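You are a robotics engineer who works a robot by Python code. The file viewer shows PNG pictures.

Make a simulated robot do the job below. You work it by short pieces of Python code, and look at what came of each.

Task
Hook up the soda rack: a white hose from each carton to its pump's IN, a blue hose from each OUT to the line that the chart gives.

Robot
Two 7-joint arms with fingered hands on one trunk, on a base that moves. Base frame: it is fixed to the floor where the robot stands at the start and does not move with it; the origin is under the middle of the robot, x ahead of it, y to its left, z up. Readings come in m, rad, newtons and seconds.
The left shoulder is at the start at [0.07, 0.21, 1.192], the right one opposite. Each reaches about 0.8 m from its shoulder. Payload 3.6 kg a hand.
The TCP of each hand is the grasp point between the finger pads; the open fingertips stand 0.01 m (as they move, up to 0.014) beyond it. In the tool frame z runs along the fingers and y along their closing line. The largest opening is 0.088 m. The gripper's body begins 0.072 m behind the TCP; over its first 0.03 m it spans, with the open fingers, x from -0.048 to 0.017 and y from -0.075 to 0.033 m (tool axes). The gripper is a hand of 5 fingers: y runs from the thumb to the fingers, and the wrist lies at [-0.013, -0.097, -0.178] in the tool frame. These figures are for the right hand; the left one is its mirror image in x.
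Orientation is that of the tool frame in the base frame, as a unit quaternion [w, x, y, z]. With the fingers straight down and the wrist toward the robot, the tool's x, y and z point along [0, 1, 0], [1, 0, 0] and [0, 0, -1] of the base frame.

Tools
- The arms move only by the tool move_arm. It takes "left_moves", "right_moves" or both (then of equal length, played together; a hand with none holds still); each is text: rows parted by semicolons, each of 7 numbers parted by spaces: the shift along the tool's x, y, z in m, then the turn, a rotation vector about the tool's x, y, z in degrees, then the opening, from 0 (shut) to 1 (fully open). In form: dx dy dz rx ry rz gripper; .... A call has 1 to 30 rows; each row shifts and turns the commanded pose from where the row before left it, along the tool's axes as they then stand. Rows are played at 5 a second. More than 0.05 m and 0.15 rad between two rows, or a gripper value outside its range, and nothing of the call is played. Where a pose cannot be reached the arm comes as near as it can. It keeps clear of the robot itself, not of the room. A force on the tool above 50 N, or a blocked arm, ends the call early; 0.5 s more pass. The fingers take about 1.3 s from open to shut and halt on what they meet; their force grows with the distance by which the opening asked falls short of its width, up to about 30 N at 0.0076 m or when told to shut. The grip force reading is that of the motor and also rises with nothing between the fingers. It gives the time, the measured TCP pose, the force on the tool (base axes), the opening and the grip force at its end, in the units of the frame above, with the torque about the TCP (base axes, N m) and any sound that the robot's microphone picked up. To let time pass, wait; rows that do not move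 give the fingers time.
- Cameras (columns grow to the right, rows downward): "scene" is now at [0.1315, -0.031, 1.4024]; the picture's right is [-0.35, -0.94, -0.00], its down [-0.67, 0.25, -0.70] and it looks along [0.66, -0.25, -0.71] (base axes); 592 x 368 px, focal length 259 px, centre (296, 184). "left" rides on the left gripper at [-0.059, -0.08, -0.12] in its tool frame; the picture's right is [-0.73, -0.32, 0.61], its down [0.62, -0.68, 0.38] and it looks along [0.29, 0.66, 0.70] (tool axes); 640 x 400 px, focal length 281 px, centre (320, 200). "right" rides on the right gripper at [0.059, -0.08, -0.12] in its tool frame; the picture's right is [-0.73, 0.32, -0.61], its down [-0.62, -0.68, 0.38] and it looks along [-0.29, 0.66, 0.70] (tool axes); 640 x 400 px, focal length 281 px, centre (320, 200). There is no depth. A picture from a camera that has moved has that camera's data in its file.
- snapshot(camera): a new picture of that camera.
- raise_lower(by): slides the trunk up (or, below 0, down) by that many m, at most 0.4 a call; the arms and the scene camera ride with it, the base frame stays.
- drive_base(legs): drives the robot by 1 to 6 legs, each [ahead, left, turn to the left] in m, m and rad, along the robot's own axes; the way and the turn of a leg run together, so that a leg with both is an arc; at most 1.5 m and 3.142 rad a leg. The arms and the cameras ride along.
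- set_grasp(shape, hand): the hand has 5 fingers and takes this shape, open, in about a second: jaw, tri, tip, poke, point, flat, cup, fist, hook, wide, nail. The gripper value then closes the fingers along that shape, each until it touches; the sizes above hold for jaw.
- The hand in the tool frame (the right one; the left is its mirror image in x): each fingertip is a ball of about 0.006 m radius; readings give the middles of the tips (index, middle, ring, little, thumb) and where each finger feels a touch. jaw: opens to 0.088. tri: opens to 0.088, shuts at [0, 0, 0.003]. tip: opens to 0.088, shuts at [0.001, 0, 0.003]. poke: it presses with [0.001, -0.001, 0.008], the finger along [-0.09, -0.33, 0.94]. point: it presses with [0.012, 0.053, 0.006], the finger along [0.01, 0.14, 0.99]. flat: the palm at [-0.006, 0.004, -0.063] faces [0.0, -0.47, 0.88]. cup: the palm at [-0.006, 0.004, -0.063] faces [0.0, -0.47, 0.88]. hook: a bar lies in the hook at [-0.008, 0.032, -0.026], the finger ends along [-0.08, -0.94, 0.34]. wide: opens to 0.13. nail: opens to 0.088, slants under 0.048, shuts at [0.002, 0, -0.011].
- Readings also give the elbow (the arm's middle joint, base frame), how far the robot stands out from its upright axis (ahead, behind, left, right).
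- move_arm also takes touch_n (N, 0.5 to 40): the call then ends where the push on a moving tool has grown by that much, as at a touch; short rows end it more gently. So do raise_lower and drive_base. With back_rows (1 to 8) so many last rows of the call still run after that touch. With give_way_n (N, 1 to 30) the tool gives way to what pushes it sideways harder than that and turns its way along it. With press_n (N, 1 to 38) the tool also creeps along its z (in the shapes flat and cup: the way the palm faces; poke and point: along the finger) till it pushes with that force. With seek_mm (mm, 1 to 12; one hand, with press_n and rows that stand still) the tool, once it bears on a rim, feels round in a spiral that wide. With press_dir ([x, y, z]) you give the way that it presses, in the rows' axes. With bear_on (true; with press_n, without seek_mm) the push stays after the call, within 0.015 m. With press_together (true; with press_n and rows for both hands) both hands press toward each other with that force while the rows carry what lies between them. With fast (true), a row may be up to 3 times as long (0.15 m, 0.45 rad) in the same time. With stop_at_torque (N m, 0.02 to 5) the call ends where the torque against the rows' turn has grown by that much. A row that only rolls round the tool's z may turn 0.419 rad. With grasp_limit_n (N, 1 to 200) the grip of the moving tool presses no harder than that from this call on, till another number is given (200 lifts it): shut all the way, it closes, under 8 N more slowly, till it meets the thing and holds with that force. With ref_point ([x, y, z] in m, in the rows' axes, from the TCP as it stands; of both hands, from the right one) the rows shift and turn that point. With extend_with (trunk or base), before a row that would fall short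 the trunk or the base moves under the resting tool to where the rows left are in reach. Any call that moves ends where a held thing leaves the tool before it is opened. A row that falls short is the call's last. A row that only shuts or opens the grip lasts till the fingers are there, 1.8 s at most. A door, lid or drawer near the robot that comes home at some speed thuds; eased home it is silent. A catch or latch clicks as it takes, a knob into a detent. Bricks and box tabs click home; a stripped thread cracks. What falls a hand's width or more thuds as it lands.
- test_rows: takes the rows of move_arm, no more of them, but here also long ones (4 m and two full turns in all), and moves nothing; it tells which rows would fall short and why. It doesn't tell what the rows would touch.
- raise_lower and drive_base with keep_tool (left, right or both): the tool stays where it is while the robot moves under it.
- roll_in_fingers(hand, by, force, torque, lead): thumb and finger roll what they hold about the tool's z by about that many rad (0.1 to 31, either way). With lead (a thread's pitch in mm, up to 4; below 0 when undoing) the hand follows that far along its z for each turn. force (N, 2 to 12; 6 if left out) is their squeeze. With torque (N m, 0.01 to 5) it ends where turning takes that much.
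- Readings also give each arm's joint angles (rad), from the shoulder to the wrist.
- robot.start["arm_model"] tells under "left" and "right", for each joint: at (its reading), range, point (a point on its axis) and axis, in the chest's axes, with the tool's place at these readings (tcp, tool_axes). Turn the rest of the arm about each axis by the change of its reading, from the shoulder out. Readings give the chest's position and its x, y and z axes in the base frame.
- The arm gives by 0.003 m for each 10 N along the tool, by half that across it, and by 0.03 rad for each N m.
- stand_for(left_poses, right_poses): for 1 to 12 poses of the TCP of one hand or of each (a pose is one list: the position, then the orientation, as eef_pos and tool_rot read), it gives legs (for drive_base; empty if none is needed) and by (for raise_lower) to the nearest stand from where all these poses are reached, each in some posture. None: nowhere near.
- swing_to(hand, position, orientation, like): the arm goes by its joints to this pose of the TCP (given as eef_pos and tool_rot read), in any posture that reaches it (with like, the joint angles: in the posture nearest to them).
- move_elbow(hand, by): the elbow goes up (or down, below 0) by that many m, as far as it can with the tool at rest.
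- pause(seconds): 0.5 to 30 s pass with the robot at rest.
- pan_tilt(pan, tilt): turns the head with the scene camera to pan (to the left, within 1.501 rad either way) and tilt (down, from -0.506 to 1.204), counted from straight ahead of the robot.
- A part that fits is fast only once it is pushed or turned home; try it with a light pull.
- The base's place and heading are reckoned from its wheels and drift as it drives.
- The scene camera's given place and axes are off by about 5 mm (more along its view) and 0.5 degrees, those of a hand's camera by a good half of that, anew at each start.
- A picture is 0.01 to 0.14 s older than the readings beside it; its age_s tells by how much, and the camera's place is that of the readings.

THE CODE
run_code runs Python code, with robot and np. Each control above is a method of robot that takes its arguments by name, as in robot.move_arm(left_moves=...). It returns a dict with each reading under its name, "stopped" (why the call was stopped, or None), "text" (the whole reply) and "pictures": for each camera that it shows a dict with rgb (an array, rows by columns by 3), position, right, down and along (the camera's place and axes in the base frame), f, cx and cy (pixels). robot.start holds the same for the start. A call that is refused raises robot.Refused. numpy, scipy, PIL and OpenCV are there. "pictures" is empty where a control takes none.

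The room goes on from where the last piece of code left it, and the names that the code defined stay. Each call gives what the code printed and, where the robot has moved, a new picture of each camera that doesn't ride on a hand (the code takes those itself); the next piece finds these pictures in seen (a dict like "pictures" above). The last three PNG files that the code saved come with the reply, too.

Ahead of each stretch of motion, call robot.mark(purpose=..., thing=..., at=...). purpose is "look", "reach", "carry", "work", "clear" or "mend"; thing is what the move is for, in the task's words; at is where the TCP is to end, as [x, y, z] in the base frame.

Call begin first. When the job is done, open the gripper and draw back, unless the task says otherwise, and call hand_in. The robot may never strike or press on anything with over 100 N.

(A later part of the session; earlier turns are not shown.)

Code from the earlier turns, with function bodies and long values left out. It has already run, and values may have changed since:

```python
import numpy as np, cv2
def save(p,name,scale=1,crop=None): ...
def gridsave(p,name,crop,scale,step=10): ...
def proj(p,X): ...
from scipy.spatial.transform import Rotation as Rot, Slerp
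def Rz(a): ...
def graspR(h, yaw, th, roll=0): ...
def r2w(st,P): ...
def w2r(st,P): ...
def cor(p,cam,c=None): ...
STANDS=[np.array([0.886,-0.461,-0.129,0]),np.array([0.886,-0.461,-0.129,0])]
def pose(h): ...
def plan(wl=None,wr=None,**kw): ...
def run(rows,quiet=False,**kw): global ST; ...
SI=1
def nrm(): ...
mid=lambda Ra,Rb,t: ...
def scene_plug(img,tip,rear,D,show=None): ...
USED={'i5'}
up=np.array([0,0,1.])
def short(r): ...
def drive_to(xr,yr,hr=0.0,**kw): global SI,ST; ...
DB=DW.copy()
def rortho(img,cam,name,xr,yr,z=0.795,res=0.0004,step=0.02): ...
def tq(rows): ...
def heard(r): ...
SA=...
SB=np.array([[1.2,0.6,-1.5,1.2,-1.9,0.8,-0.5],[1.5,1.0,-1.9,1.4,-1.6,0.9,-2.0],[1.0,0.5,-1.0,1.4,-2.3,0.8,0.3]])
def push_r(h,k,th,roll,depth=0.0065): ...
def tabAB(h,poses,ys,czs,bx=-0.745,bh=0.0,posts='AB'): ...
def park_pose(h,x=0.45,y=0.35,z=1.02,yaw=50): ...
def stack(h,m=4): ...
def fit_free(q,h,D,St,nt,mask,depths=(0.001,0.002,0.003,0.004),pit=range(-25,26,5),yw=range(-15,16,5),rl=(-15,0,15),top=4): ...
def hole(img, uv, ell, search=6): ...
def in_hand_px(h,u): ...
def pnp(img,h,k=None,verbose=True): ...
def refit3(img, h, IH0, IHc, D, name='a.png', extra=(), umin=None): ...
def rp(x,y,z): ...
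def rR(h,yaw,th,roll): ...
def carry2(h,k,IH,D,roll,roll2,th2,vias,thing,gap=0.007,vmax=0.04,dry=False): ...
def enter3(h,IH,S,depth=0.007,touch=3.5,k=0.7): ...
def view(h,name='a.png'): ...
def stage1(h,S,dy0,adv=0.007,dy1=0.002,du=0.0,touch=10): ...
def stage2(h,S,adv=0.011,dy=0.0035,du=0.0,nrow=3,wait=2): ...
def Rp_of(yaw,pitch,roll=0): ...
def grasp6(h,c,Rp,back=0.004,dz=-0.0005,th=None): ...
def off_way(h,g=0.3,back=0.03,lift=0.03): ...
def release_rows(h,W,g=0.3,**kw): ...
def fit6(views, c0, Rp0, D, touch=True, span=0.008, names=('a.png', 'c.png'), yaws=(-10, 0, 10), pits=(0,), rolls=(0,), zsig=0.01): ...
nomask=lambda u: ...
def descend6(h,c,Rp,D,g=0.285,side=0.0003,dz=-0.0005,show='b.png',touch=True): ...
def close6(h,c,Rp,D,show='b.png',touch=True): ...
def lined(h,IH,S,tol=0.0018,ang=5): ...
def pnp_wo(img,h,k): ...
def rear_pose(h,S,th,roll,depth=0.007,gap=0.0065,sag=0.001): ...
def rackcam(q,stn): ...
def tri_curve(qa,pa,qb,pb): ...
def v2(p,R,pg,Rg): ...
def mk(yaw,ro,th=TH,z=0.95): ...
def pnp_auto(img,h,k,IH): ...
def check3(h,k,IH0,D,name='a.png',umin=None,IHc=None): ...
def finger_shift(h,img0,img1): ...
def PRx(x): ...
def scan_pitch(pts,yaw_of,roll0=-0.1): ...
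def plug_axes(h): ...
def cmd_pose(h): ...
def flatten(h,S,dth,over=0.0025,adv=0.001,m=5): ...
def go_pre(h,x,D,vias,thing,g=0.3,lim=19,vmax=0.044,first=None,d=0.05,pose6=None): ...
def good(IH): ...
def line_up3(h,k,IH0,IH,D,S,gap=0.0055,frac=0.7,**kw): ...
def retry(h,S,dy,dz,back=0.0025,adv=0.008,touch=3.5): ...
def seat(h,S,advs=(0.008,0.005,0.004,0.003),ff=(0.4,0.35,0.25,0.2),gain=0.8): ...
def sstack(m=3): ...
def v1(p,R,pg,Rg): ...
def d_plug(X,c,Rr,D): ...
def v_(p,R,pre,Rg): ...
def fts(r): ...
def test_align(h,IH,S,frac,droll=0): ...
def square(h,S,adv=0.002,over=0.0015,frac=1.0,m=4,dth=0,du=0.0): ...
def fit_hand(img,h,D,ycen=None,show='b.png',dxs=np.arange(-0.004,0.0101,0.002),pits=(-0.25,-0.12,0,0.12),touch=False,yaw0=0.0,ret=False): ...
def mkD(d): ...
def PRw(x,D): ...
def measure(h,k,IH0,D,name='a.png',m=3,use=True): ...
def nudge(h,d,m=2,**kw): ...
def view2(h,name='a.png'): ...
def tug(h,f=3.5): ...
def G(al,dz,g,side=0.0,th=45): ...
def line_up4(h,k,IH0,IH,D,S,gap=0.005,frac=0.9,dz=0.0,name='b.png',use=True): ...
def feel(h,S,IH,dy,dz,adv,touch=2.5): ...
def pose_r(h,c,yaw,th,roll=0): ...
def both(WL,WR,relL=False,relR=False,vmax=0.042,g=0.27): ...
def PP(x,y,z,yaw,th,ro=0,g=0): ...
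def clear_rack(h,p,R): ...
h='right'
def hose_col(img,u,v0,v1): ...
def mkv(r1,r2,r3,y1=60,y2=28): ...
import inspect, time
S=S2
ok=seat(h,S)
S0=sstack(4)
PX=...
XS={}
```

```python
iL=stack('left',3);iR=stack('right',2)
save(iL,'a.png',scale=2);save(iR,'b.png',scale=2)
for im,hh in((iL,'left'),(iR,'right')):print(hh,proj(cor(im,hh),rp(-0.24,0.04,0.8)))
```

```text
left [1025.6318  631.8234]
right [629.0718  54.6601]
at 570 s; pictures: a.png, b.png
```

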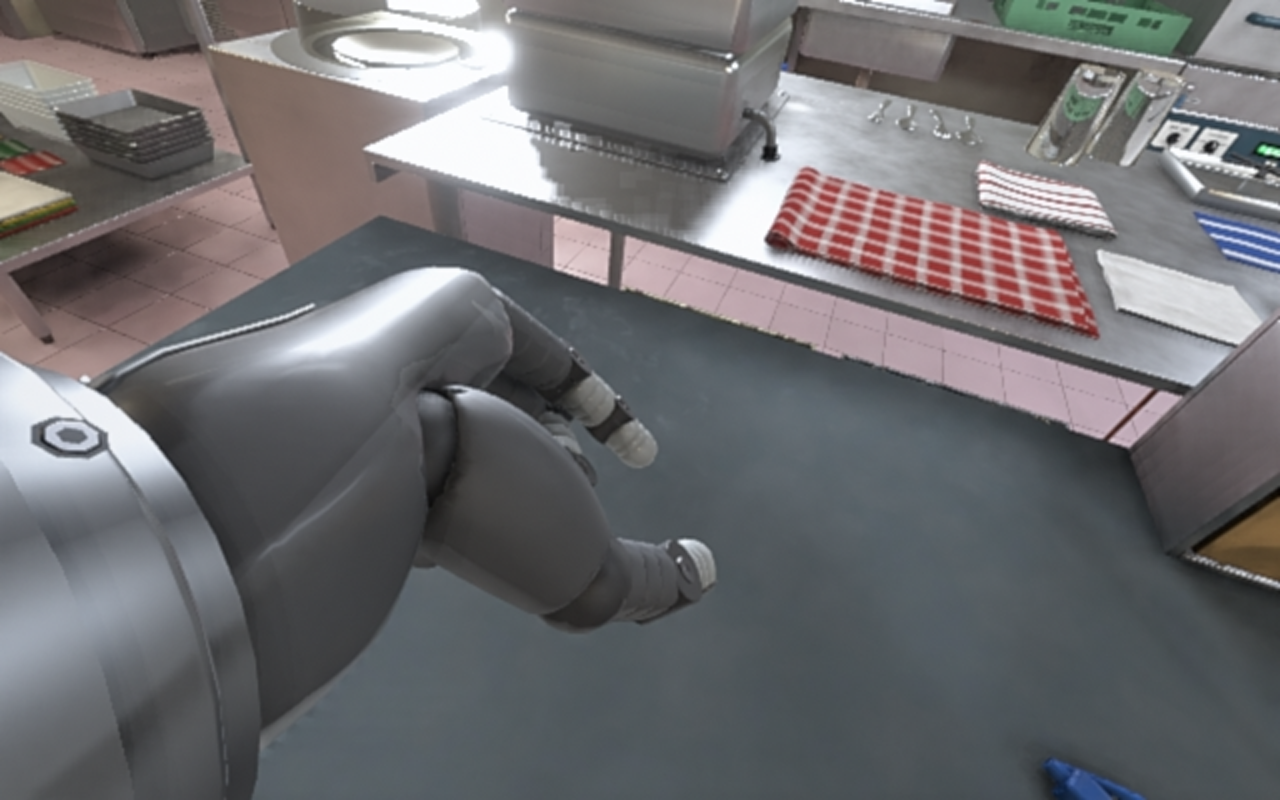

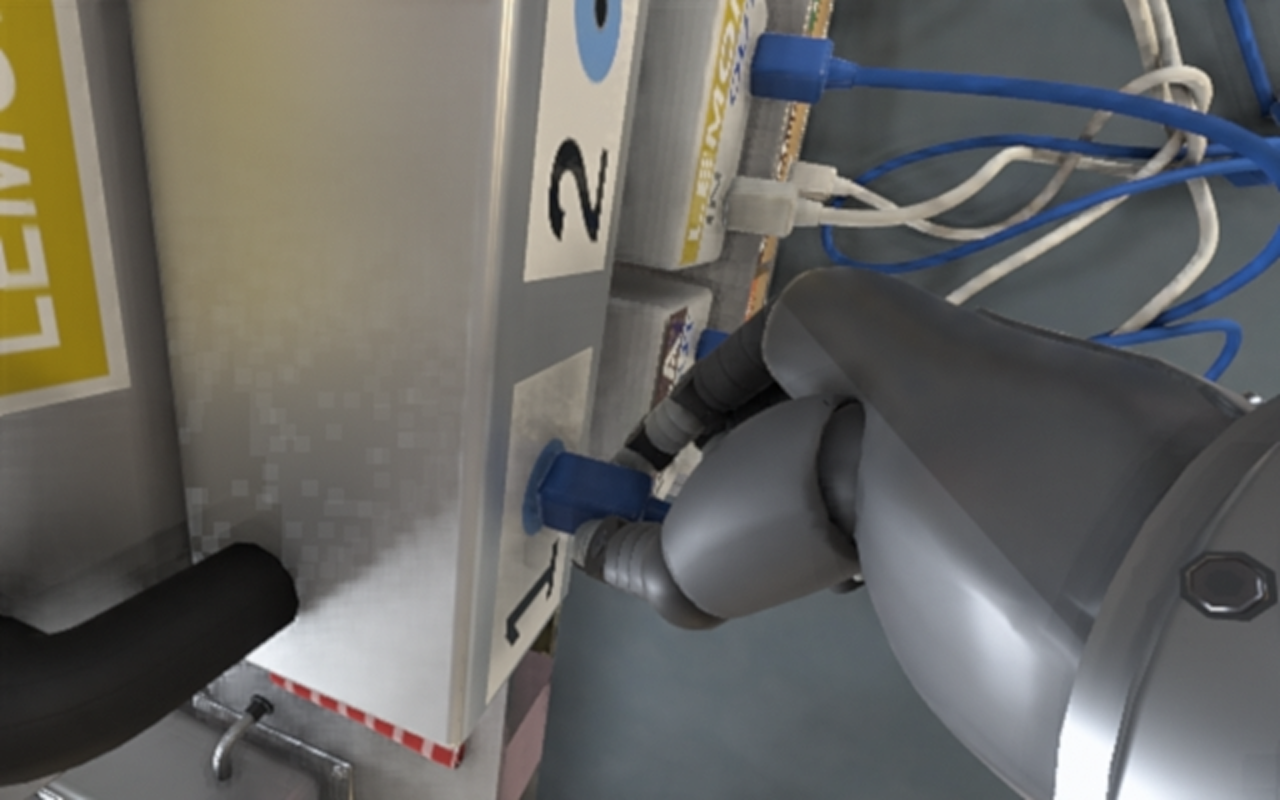

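```python
gridsave(iR,'a.png',(400,0,640,200),5,10)
ys=[0.3,0.2,0.1,0.0,-0.1,-0.2,-0.3]
def pk(hh,x,y,yaw,th=45):
    R_=graspR(hh,yaw,th);return np.array([x,y,0.7985])-Rz(np.radians(yaw))@[0.006,0,0]-R_@[0,0,0.003],R_
print('RIGHT picks: B4b(176) th45, th35, B5a(146), B5b(113), mid(199) th45, th30')
tabAB('right',[pk('right',-0.323,-0.014,176),pk('right',-0.323,-0.014,176,35),pk('right',-0.271,-0.071,146),pk('right',-0.275,-0.103,113),pk('right',-0.266,0.03,199),pk('right',-0.266,0.03,199,30)],ys,[1.08,1.18,1.28],posts='A')
print('RIGHT pushes: o3 o4 o5 (roll 25), l2 l3 l4 l5 (roll 60)')
tabAB('right',[push_r('right',k_,45,25) for k_ in('o3','o4','o5')]+[push_r('right',k_,45,60) for k_ in('l2','l3','l4','l5')],ys,[1.08,1.18,1.28],posts='A')
print('LEFT picks: B2(-129) B4b(-184) th45, th35, mid(-161) th45, th35')
tabAB('left',[pk('left',-0.217,0.389,-129),pk('left',-0.323,-0.014,-184),pk('left',-0.323,-0.014,-184,35),pk('left',-0.266,0.03,-161),pk('left',-0.266,0.03,-161,35)],ys,[1.08,1.18,1.28],posts='A')
print('LEFT pushes: o3 o4 o5 (roll 15), l2 l3 l4 l5 (roll 60)')
tabAB('left',[push_r('left',k_,45,15) for k_ in('o3','o4','o5')]+[push_r('left',k_,45,60) for k_ in('l2','l3','l4','l5')],ys,[1.08,1.18,1.28],posts='A')
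```

```text
RIGHT picks: B4b(176) th45, th35, B5a(146), B5b(113), mid(199) th45, th30
A cz 1.08  0.30:  .   .   .    6  .   .  |  0.20:  .   .   .   36  .   .  |  0.10:  .   .   10  66  .   .  |  0.00:  .   13  28  67  .   .  | -0.10:   7  20  41  65  .   .  | -0.20:  .   20  50  75  .   .  | -0.30:  .   .   28  61  .   . 
A cz 1.18  0.30:  .   .   .   .   .   .  |  0.20:  .   .   .   27  .   .  |  0.10:  .   .   .   56  .   .  |  0.00:  .   .   22  87  .   .  | -0.10:  .   .   36  89  .   .  | -0.20:  .   .   44  83  .   .  | -0.30:  .   .   .   54  .   . 
A cz 1.28  0.30:  .   .   .   .   .   .  |  0.20:  .   .   .   .   .   .  |  0.10:  .   .   .   36  .   .  |  0.00:  .   .   .   68  .   .  | -0.10:  .   .   .   86  .   .  | -0.20:  .   .   .   65  .   .  | -0.30:  .   .   .   36  .   . 
RIGHT pushes: o3 o4 o5 (roll 25), l2 l3 l4 l5 (roll 60)
A cz 1.08  0.30:  30  37  .   32  23  .   .  |  0.20:  23  30  38  27  31  21  .  |  0.10:  11  24  31  22  29  30  19 |  0.00:  12  12  25  .   22  31  30 | -0.10:  .   11  13  .   .   21  33 | -0.20:  .   .   10  .   .   .   22 | -0.30:  .   .   .   .   .   .   . 
A cz 1.18  0.30:  33  49  .   33  40  .   .  |  0.20:  20  35  51  15  36  39  .  |  0.10:  10  21  37  11  17  39  38 |  0.00:   8  11  23  .   11  18  43 | -0.10:  .    8  12  .    6  10  20 | -0.20:  .   .    7  .   .   17  11 | -0.30:  .   .   .   .   .   .   16
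A cz 1.28  0.30:  40  66  .   35  53  .   .  |  0.20:  23  42  61  23  36  52  .  |  0.10:  15  25  44  20  24  37  51 |  0.00:  20  15  27  .   20  25  40 | -0.10:  .   17  15  .   11  20  26 | -0.20:  .   .   16  .   .   16  20 | -0.30:  .   .   .   .   .   .   19
LEFT picks: B2(-129) B4b(-184) th45, th35, mid(-161) th45, th35
A cz 1.08  0.30:  44  .   .   .   .  |  0.20:  25  .   .   15  31 |  0.10:   2  .   .   16  29 |  0.00:  .   .   .    8  20 | -0.10:  .   .   .   .   .  | -0.20:  .   .   .   .   .  | -0.30:  .   .   .   .   . 
A cz 1.18  0.30:  38  .   .   .   .  |  0.20:  12  .   .   .   .  |  0.10:  .   .   .   .   .  |  0.00:  .   .   .   .   .  | -0.10:  .   .   .   .   .  | -0.20:  .   .   .   .   .  | -0.30:  .   .   .   .   . 
A cz 1.28  0.30:  .   .   .   .   .  |  0.20:  .   .   .   .   .  |  0.10:  .   .   .   .   .  |  0.00:  .   .   .   .   .  | -0.10:  .   .   .   .   .  | -0.20:  .   .   .   .   .  | -0.30:  .   .   .   .   . 
LEFT pushes: o3 o4 o5 (roll 15), l2 l3 l4 l5 (roll 60)
A cz 1.08  0.30:  .   .   .   .   .   .   .  |  0.20:  .   .   .   .   .   .   .  |  0.10:  .   .   .   22  .   .   .  |  0.00:  .   .   .   29  22  .   .  | -0.10:  11  .   .   31  27  24  .  | -0.20:  15  10  .   23  32  26  24 | -0.30:  20  15   9  .   24  32  25
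A cz 1.18  0.30:  .   .   .   .   .   .   .  |  0.20:  .   .   .    6  .   .   .  |  0.10:  .   .   .   11  .   .   .  |  0.00:  .   .   .   17  11  .   .  | -0.10:   7  .   .   36  15  11  .  | -0.20:   9   7  .   40  33  14  12 | -0.30:  18   9   7  15  41  30  13
A cz 1.28  0.30:  .   .   .   .   .   .   .  |  0.20:  .   .   .   11  .   .   .  |  0.10:  .   .   .   20  .   .   .  |  0.00:  .   .   .   24  20  .   .  | -0.10:  15  .   .   36  23  21  .  | -0.20:  18  15  .   53  35  23  21 | -0.30:  25  17  17  27  53  34  22
at 570 s; pictures: a.png
```

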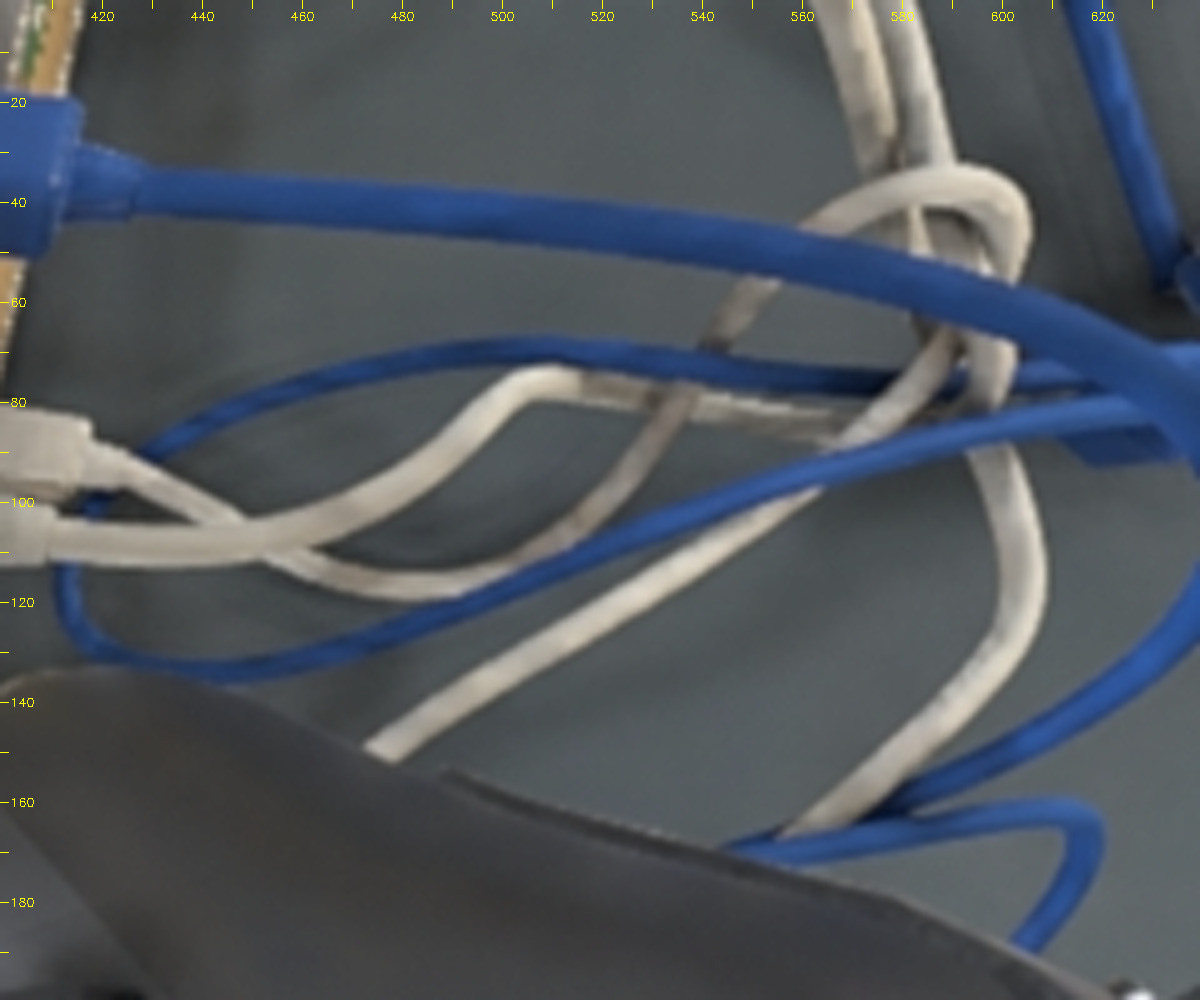

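```python
h='right'
pp,Rp_=park_pose('right',x=0.45,y=0.36,z=1.06,yaw=50)
p,R=pose(h)
ow=off_way(h,0.28,0.04,0.015)
midp=rp(-0.17,0.10,1.12)
W=ow+[(midp,mid(R,Rp_,0.5),0.3),(pp,Rp_,0.3)]
rows=release_rows(h,W,g=0.28,vmax=0.044);print(len(rows[h]),tq(rows),w2r(STANDS[SI],pp))
if 'every row' in tq(rows):
    robot.mark(purpose='clear',thing='blue hose plug (LEMON) at line 1',at=pp.tolist())
    r=run(rows,quiet=True);short(r);print(r['stopped'],heard(r),r['right_joint angles'])
    iR=stack('right',3);save(iR,'a.png',scale=2)
```

```text
16 every row is in reach [-0.2928 -0.064   1.0601]
None [] [1.592, 1.847, -1.6, 2.332, 1.016, -0.719, 1.707]
at 577 s; pictures: scene, a.png
```

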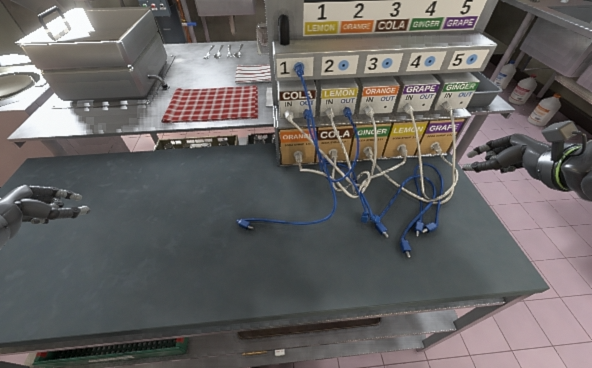

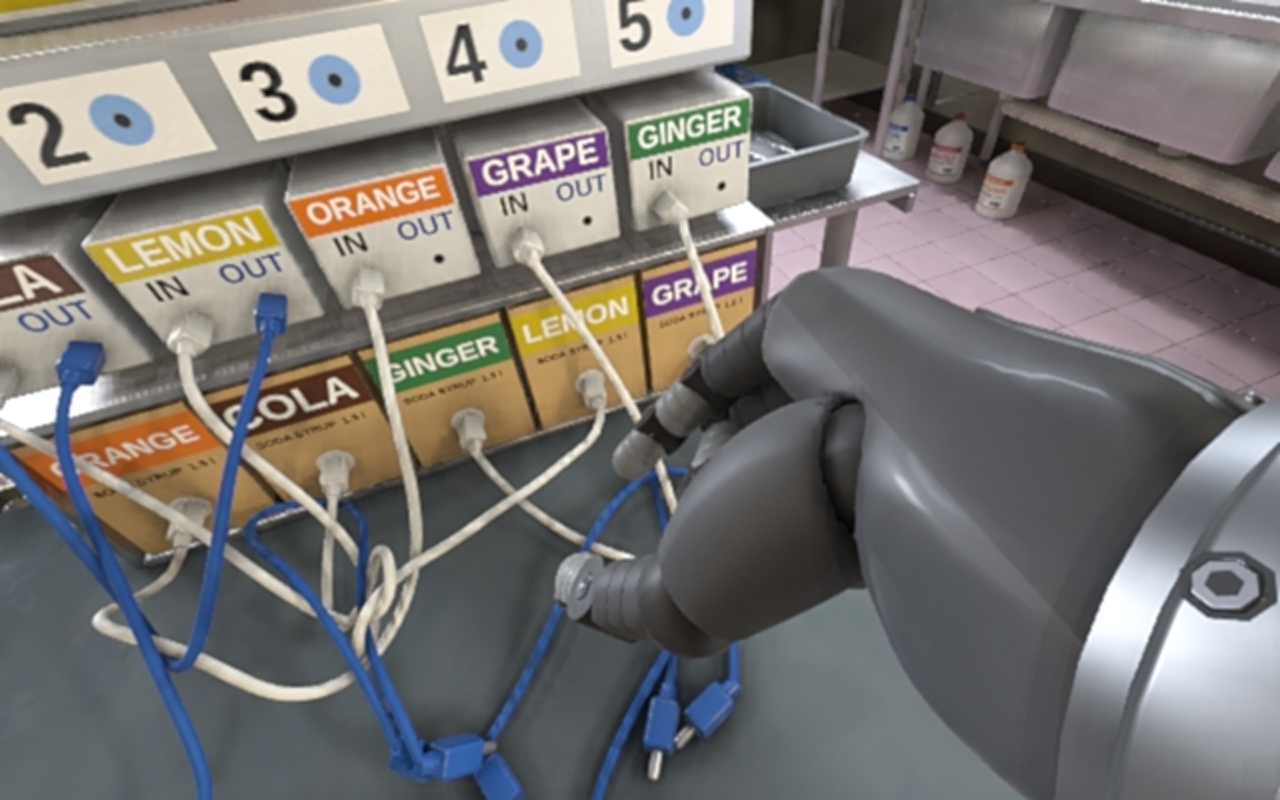

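```python
iR=stack('right',5)
gridsave(iR,'a.png',(110,235,280,400),7,10)
S0=sstack(5)
gridsave(S0,'b.png',(340,195,400,245),18,5)
```

```text
at 577 s; pictures: a.png, b.png
```

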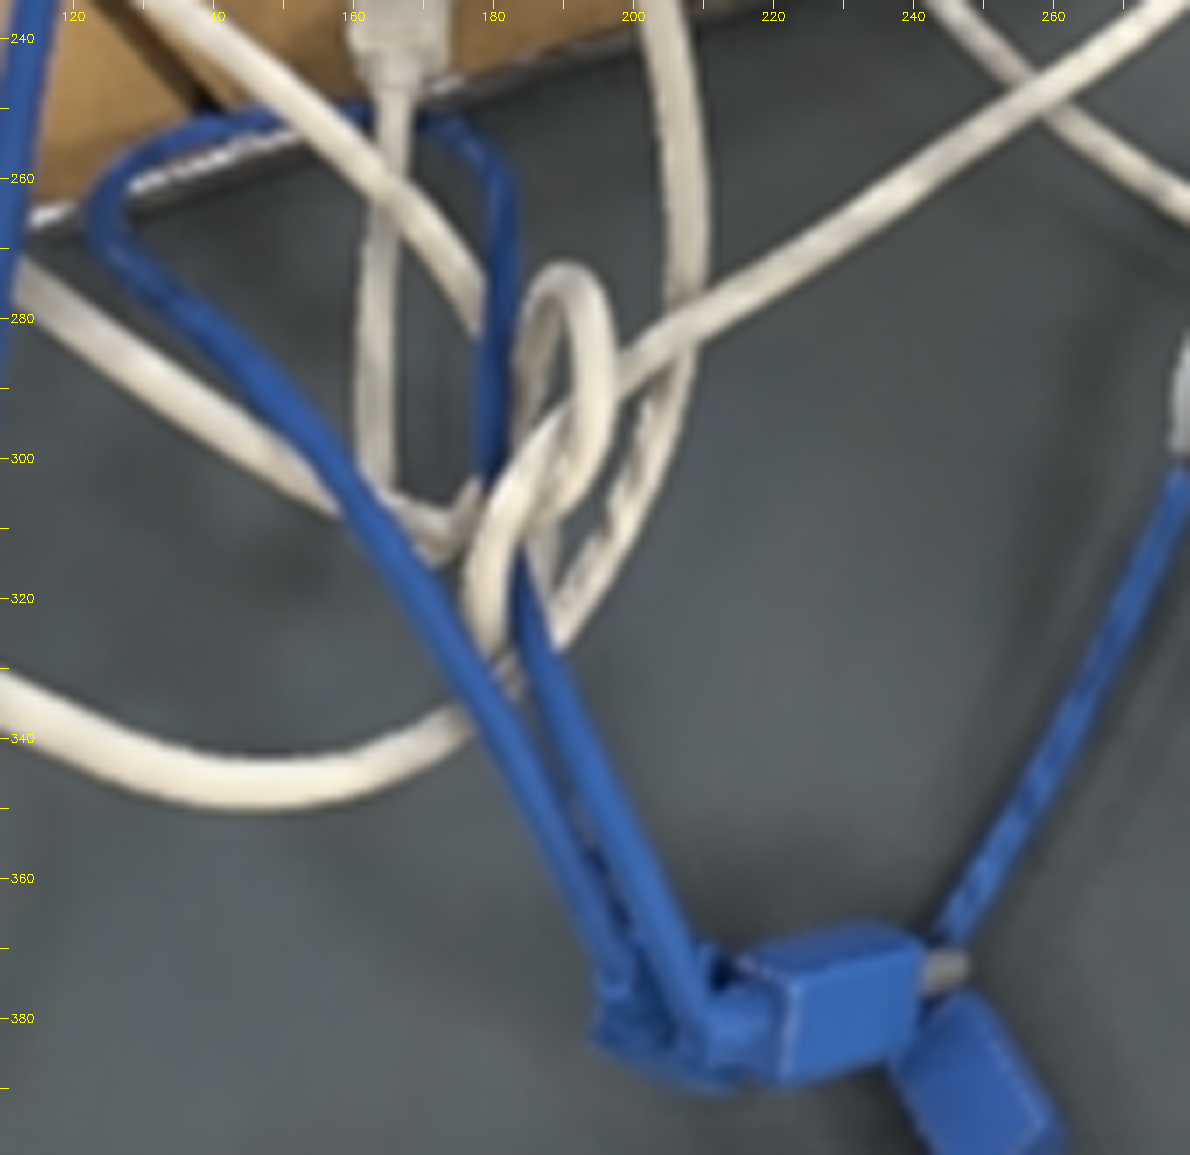

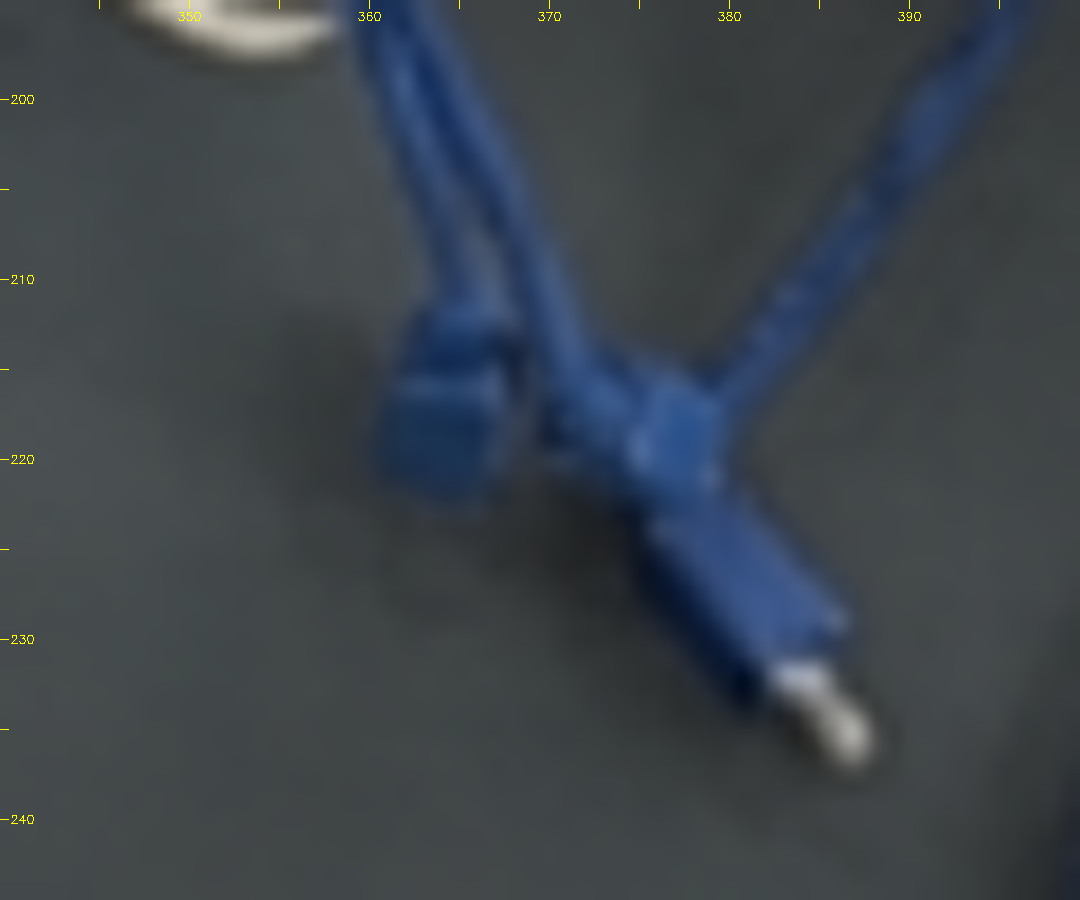

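```python
qS=cor(S0,'scene');qR=cor(iR,'right')
def ray_(q,u):
    d=q['along']+q['right']*(u[0]+0.5-q['cx'])/q['f']+q['down']*(u[1]+0.5-q['cy'])/q['f'];return d/np.linalg.norm(d)
def tri2(obs):
    A=np.zeros((3,3));b=np.zeros(3)
    for q,u in obs:
        d=ray_(q,u);M=np.eye(3)-np.outer(d,d);A+=M;b+=M@q['position']
    P=np.linalg.solve(A,b);e=[np.linalg.norm(np.cross(ray_(q,u),P-q['position'])) for q,u in obs]
    return P,max(e)
for nm,a,b in [('B3a joint',(371,215),(208.5,383)),('B3a body',(376.5,219),(229,378)),('B3b joint',(365,211.5),(197,377)),('B3b body',(364,218.5),(204,383)),('B4a body',(380,227),(248,390)),('B5a body',(420,227),(331,362)),('apex left',(323,161),(124,266)),('loop top',(366,172),(190,274))]:
    P,e=tri2([(qS,a),(qR,b)]);print(nm,w2r(STANDS[SI],P).round(4),round(e*1e3,1))
print(w2r(STANDS[SI],qS['position']).round(3),w2r(STANDS[SI],qR['position']).round(3))
gridsave(iR,'a.png',(180,350,280,400),12,5)
```

```text
B3a joint [-0.2552  0.0625  0.8436] 1.0
B3a body [-0.2544  0.0449  0.8256] 1.0
B3b joint [-0.2437  0.0744  0.8434] 1.7
B3b body [-0.2464  0.0744  0.8199] 0.8
B4a body [-0.2654  0.0325  0.8009] 0.2
B5a body [-0.2768 -0.0688  0.8053] 0.9
apex left [-0.0715  0.1567  0.8661] 1.8
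loop top [-0.1501  0.0569  0.8941] 1.1
[-0.614  0.284  1.384] [-0.38  -0.05   1.181]
at 577 s; pictures: a.png
```

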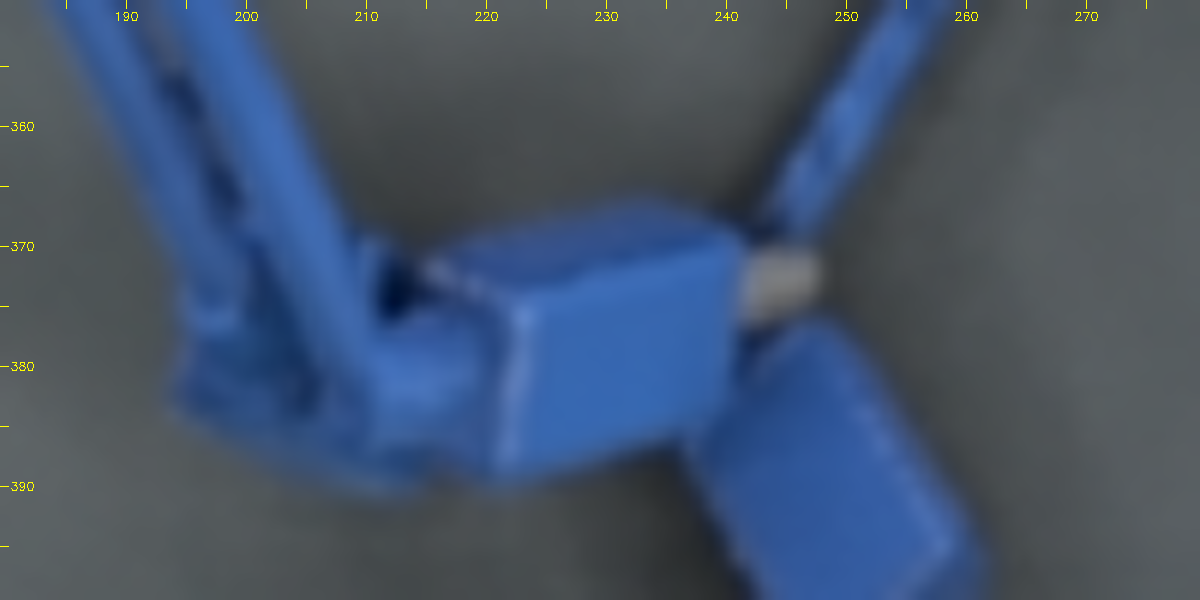

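```python
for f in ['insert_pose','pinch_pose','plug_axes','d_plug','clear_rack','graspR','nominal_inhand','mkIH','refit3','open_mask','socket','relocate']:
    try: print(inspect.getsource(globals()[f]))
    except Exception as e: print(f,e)
def pkp(hh,c,yaw,pit,th,roll=0):
    Rp_=Rz(np.radians(yaw))@Rot.from_rotvec([0,np.radians(pit),0]).as_matrix();R_=Rp_@graspR(hh,0,th,roll)
    return np.array(c)-Rp_@[0.005,0,0]-R_@[0,0,0.003],R_
ys=[0.0,-0.1,-0.2,-0.3]
print('pick th45,55,60 | o3 th45 r0,r15,r25; th55 r0,r15,r25; th60 r15')
tabAB('left',[pkp('left',(-0.2544,0.045,0.8256),-88,45,t) for t in (45,55,60)]+[push_r('left','o3',t,ro) for t in (45,55) for ro in (0,15,25)]+[push_r('left','o3',60,15)],ys,[1.08,1.18,1.28],posts='A')
for u in [(510,85),(545,115),(590,190)]:
    d=ray_(qS,u);P=qS['position']+d*(-qS['position'][2]/d[2]);print(u,w2r(STANDS[SI],P).round(2))
```

```text
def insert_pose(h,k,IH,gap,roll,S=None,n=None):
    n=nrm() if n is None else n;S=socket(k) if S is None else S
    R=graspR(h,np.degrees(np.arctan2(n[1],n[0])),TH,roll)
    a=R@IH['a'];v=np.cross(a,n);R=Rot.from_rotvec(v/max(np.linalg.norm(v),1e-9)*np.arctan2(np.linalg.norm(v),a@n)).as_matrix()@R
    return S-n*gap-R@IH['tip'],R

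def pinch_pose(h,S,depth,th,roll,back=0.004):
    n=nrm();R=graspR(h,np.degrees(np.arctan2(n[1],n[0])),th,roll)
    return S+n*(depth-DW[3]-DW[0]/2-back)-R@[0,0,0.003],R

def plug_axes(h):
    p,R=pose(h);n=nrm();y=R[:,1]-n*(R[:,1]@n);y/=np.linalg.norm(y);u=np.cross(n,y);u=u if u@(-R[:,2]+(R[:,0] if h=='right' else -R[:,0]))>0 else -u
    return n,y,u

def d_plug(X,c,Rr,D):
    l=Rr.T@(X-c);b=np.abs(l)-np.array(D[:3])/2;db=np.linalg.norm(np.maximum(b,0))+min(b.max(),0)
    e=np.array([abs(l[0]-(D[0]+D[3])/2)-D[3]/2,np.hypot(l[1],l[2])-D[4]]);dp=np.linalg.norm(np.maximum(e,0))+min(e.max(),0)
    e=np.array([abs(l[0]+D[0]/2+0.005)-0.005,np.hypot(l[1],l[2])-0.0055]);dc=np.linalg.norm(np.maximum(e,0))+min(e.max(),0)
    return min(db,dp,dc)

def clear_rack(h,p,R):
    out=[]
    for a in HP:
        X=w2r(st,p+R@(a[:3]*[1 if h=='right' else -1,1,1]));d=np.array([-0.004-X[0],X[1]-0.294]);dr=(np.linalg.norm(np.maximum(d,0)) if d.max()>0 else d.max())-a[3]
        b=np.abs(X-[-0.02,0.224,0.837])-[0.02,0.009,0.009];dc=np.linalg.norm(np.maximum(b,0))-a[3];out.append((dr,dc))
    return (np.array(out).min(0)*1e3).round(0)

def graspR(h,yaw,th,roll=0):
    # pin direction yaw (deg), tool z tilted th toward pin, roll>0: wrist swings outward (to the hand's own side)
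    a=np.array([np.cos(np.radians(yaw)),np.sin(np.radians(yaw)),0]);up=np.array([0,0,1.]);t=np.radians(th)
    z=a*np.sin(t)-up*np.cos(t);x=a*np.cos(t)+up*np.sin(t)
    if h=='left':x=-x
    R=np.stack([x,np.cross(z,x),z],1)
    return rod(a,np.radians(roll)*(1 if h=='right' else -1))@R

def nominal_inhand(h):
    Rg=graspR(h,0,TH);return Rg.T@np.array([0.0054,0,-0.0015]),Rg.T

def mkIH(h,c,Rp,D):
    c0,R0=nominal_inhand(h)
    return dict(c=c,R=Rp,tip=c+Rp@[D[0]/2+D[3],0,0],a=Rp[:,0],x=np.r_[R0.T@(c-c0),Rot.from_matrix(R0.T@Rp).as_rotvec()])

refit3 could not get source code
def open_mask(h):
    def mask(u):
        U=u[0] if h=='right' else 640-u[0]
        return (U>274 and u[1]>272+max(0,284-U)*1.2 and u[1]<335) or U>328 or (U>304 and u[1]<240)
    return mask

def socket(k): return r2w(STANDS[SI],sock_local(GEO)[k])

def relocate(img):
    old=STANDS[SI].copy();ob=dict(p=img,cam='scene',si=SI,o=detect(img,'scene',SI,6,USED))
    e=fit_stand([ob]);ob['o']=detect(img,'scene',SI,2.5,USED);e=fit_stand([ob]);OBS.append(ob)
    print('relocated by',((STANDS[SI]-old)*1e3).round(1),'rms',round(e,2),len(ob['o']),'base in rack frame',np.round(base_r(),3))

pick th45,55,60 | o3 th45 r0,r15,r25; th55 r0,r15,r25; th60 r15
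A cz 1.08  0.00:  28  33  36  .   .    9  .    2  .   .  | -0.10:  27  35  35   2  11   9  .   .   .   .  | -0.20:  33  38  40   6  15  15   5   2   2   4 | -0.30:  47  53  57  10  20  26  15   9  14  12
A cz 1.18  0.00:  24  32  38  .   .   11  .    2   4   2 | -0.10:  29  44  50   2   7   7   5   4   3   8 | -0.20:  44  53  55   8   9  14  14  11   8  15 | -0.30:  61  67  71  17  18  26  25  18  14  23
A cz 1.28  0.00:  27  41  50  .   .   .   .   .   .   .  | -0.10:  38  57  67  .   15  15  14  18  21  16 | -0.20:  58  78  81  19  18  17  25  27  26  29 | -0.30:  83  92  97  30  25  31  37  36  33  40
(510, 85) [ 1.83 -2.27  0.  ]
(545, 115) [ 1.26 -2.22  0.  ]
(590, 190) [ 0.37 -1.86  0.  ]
at 577 s; pictures: none, as the robot has not moved
```

```python
robot.mark(purpose='reach',thing='blue hose plug (ORANGE)',at=rp(-0.254,0.048,0.83).tolist())
ST=robot.pan_tilt(pan=0.25,tilt=0.86)
ST=robot.raise_lower(by=0.09)
img=drive_to(-0.749,-0.21);st=STANDS[SI];n=nrm();Rk=Rz(st[2])
print(ST['chest position'])
S0=sstack(5)
print(proj(cor(S0,'scene'),rp(-0.2544,0.045,0.8256)))
gridsave(S0,'a.png',(170,100,400,290),5,10)
```

```text
drive [-0.007 -0.502] 0.0 None []
relocated by [  2.   -4.7 -11.3   0. ] rms 0.05 7 base in rack frame [-0.753 -0.196 -0.002]
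[0.1238, -0.5635, 1.2716]
[252.7347 222.7274]
at 583 s; pictures: scene, a.png
```

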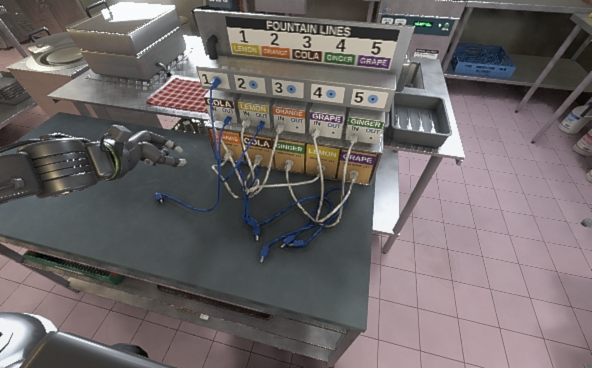

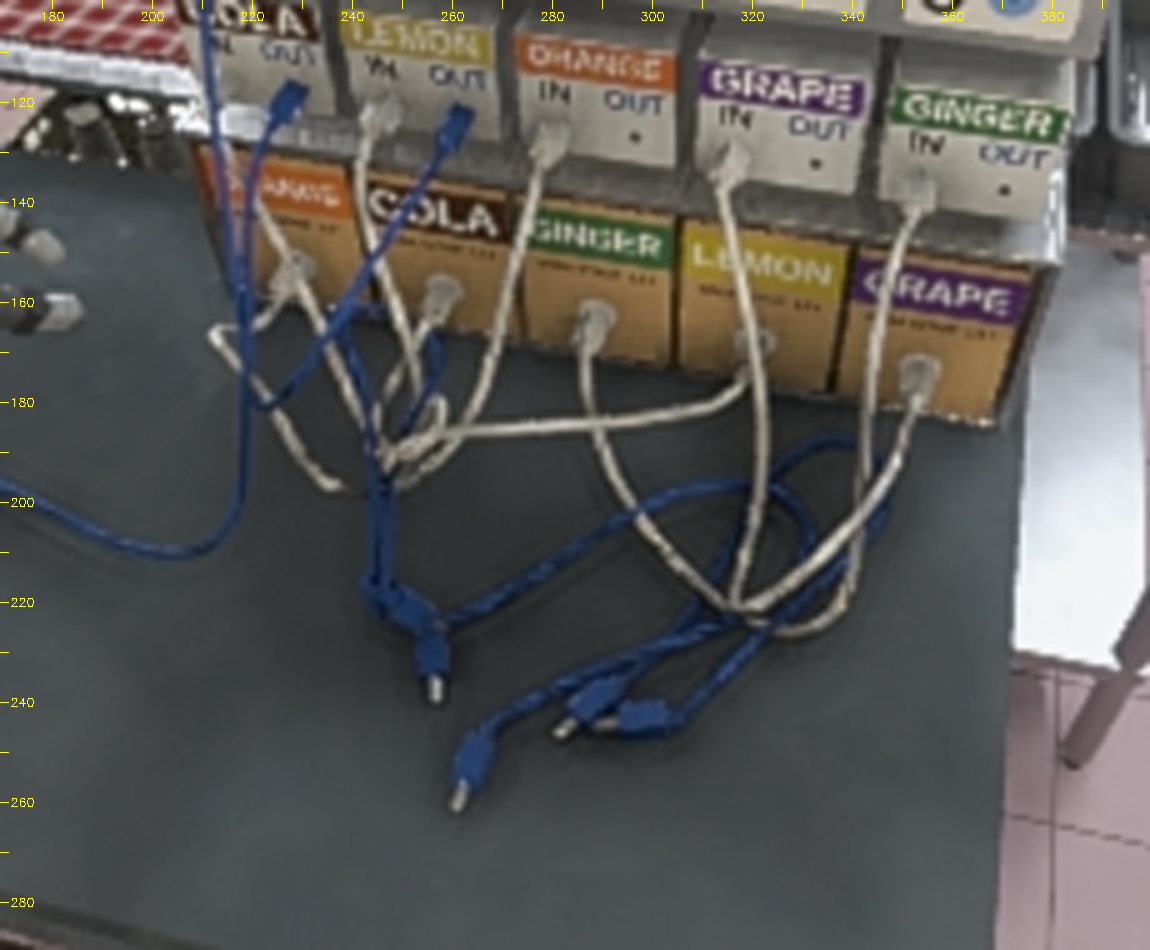

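```python
so=STANDS[SI-1]
c0=r2w(so,np.array([-0.2544,0.045,0.8236]));Rp0=Rz(so[2])@Rz(np.radians(-88))@Rot.from_rotvec([0,np.radians(45),0]).as_matrix()
mk_=lambda u:(u[0]<213) or (u[0]>236 and u[1]>377)
c1o,Rp1o=fit6([(qR,mk_,1),(qS,nomask,0.1)],c0,Rp0,DB,touch=False,rolls=(-40,-25,-10,10,25,40),yaws=(-10,0,10),pits=(-10,0,10),span=0.0048,names=('a.png','c.png'),zsig=0.004)
cr=w2r(so,c1o);Rr=Rz(so[2]).T@Rp1o;print(cr.round(4),Rot.from_matrix(Rr).as_euler('ZYX',degrees=True).round(1));print(Rr.round(2))
```

```text
-17.45 [-0.2552  0.0485  0.8247] yaw,pitch,roll [-74.4  51.4 -38.5] 0.19 66
-17.44 [-0.2551  0.0485  0.8245] yaw,pitch,roll [-74.4  51.5 -38.5] 0.2 66
-17.41 [-0.2551  0.0485  0.8246] yaw,pitch,roll [-74.4  51.4  51.6] 0.2 66
[-0.2519  0.047   0.8247] [-75.1  51.4 -38.5]
[[ 0.16  0.63  0.76]
 [-0.6   0.67 -0.43]
 [-0.78 -0.39  0.49]]
at 583 s; pictures: a.png, c.png
```

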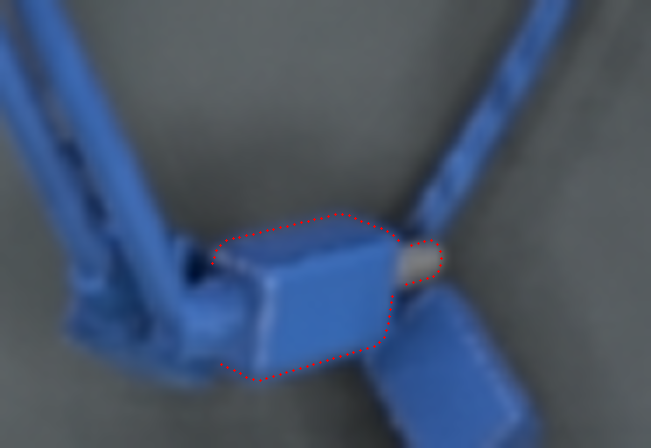

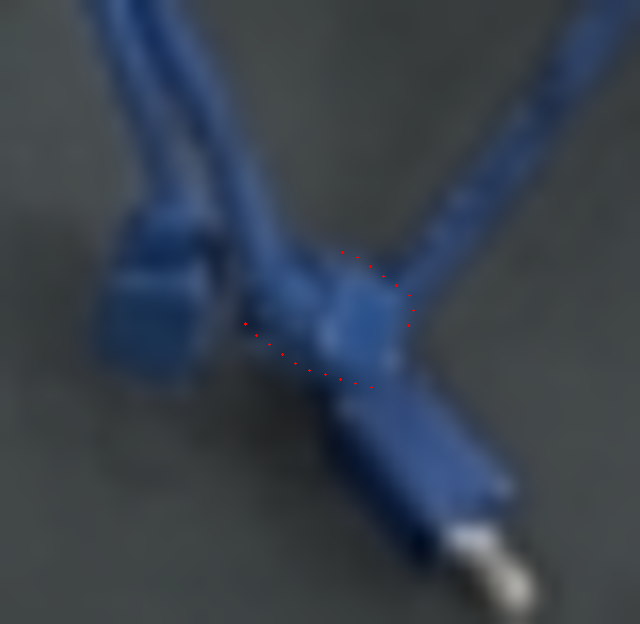

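```python
h='left';D=DB;k='o3'
c1=r2w(st,cr);Rp1=Rk@Rr@Rot.from_rotvec([np.pi/2,0,0]).as_matrix();print(Rot.from_matrix(Rk.T@Rp1).as_euler('ZYX',degrees=True).round(1))
Rf=Rp1@Rot.from_rotvec([np.radians(-5),0,0]).as_matrix()
pg,Rg=grasp6(h,c1,Rf,back=0.005,dz=0.0,th=55);print('tool z',(Rk.T@Rg[:,2]).round(2),'y',(Rk.T@Rg[:,1]).round(2))
tabAB('left',[(w2r(st,pg),Rk.T@Rg)],[-0.196],[1.27],posts='A')
pre=pg-Rg[:,2]*0.05;p,R=pose(h);print(w2r(st,p).round(3),w2r(st,pre).round(3),np.degrees(Rot.from_matrix(R.T@Rg).magnitude()))
W=[(pre-Rg[:,2]*0.06+up*0.02,mid(R,Rg,0.9),0.3),(pre,Rg,0.3)]
rows=plan(wl=W,vmax=0.044);txt=tq({h:rows[h]+['0 0 0.05 0 0 0 0.3']});print(len(rows[h]),txt)
if 'every row' in txt:
    robot.mark(purpose='reach',thing='blue hose plug (ORANGE)',at=pg.tolist())
    r=run(rows,quiet=True,grasp_limit_n=19);short(r);print(r['stopped'],r[h+'_joint angles'],heard(r))
    img=stack(h,3);save(img,'a.png',scale=2);print(proj(cor(img,h),c1))
```

```text
[-75.1  51.4  51.5]
tool z [ 0.45 -0.09 -0.89] y [ 0.81 -0.37  0.45]
A cz 1.27 -0.20:  78
[-0.298  0.148  1.111] [-0.277  0.055  0.876] 74.64894229241335
13 every row is in reach
None [0.668, 1.211, -1.51, 1.927, -0.764, -0.522, 1.883] []
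[378.5978 266.3763]
at 588 s; pictures: scene, a.png
```

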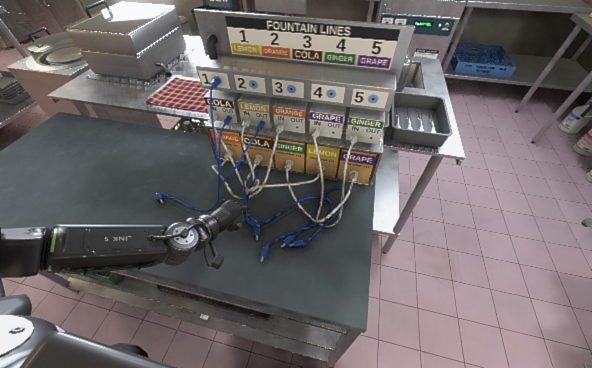

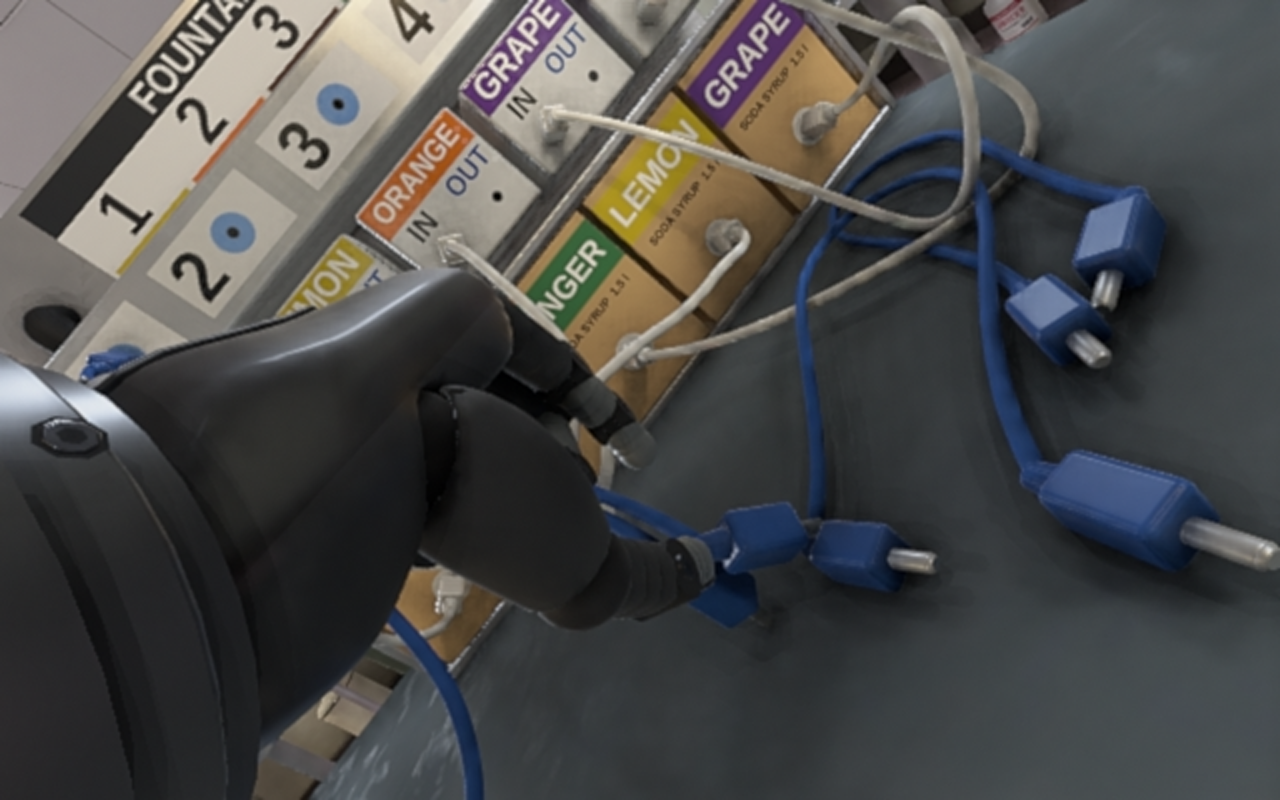

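```python
def restand(q,so,sn):
    q2=dict(q);q2['position']=r2w(sn,w2r(so,q['position']));M=Rz(sn[2])@Rz(so[2]).T
    for k_ in('right','down','along'):q2[k_]=M@q[k_]
    return q2
qL=cor(img,h);qR2=restand(qR,so,st)
mL=lambda u:(u[0]<361) or (u[0]>402 and u[1]>258) or (u[1]>284 and u[0]<378)
c1,Rp1=fit6([(qL,mL,1),(qR2,mk_,0.25)],c1,Rp1,DB,touch=False,rolls=(-8,0,8),yaws=(-8,0,8),pits=(-8,0,8),span=0.0064,names=('a.png','c.png'),zsig=0.005)
gridsave(img,'b.png',(330,235,430,325),11,5)
```

```text
-11.57 [-0.2579  0.0475  0.827 ] yaw,pitch,roll [-78.   50.2  48.4] 0.16 47
-11.56 [-0.2574  0.0475  0.8267] yaw,pitch,roll [-79.1  50.2  48.1] 0.17 47
-11.07 [-0.2509  0.0468  0.8217] yaw,pitch,roll [-76.4  50.7  43.5] 0.25 47
at 588 s; pictures: a.png, c.png, b.png
```

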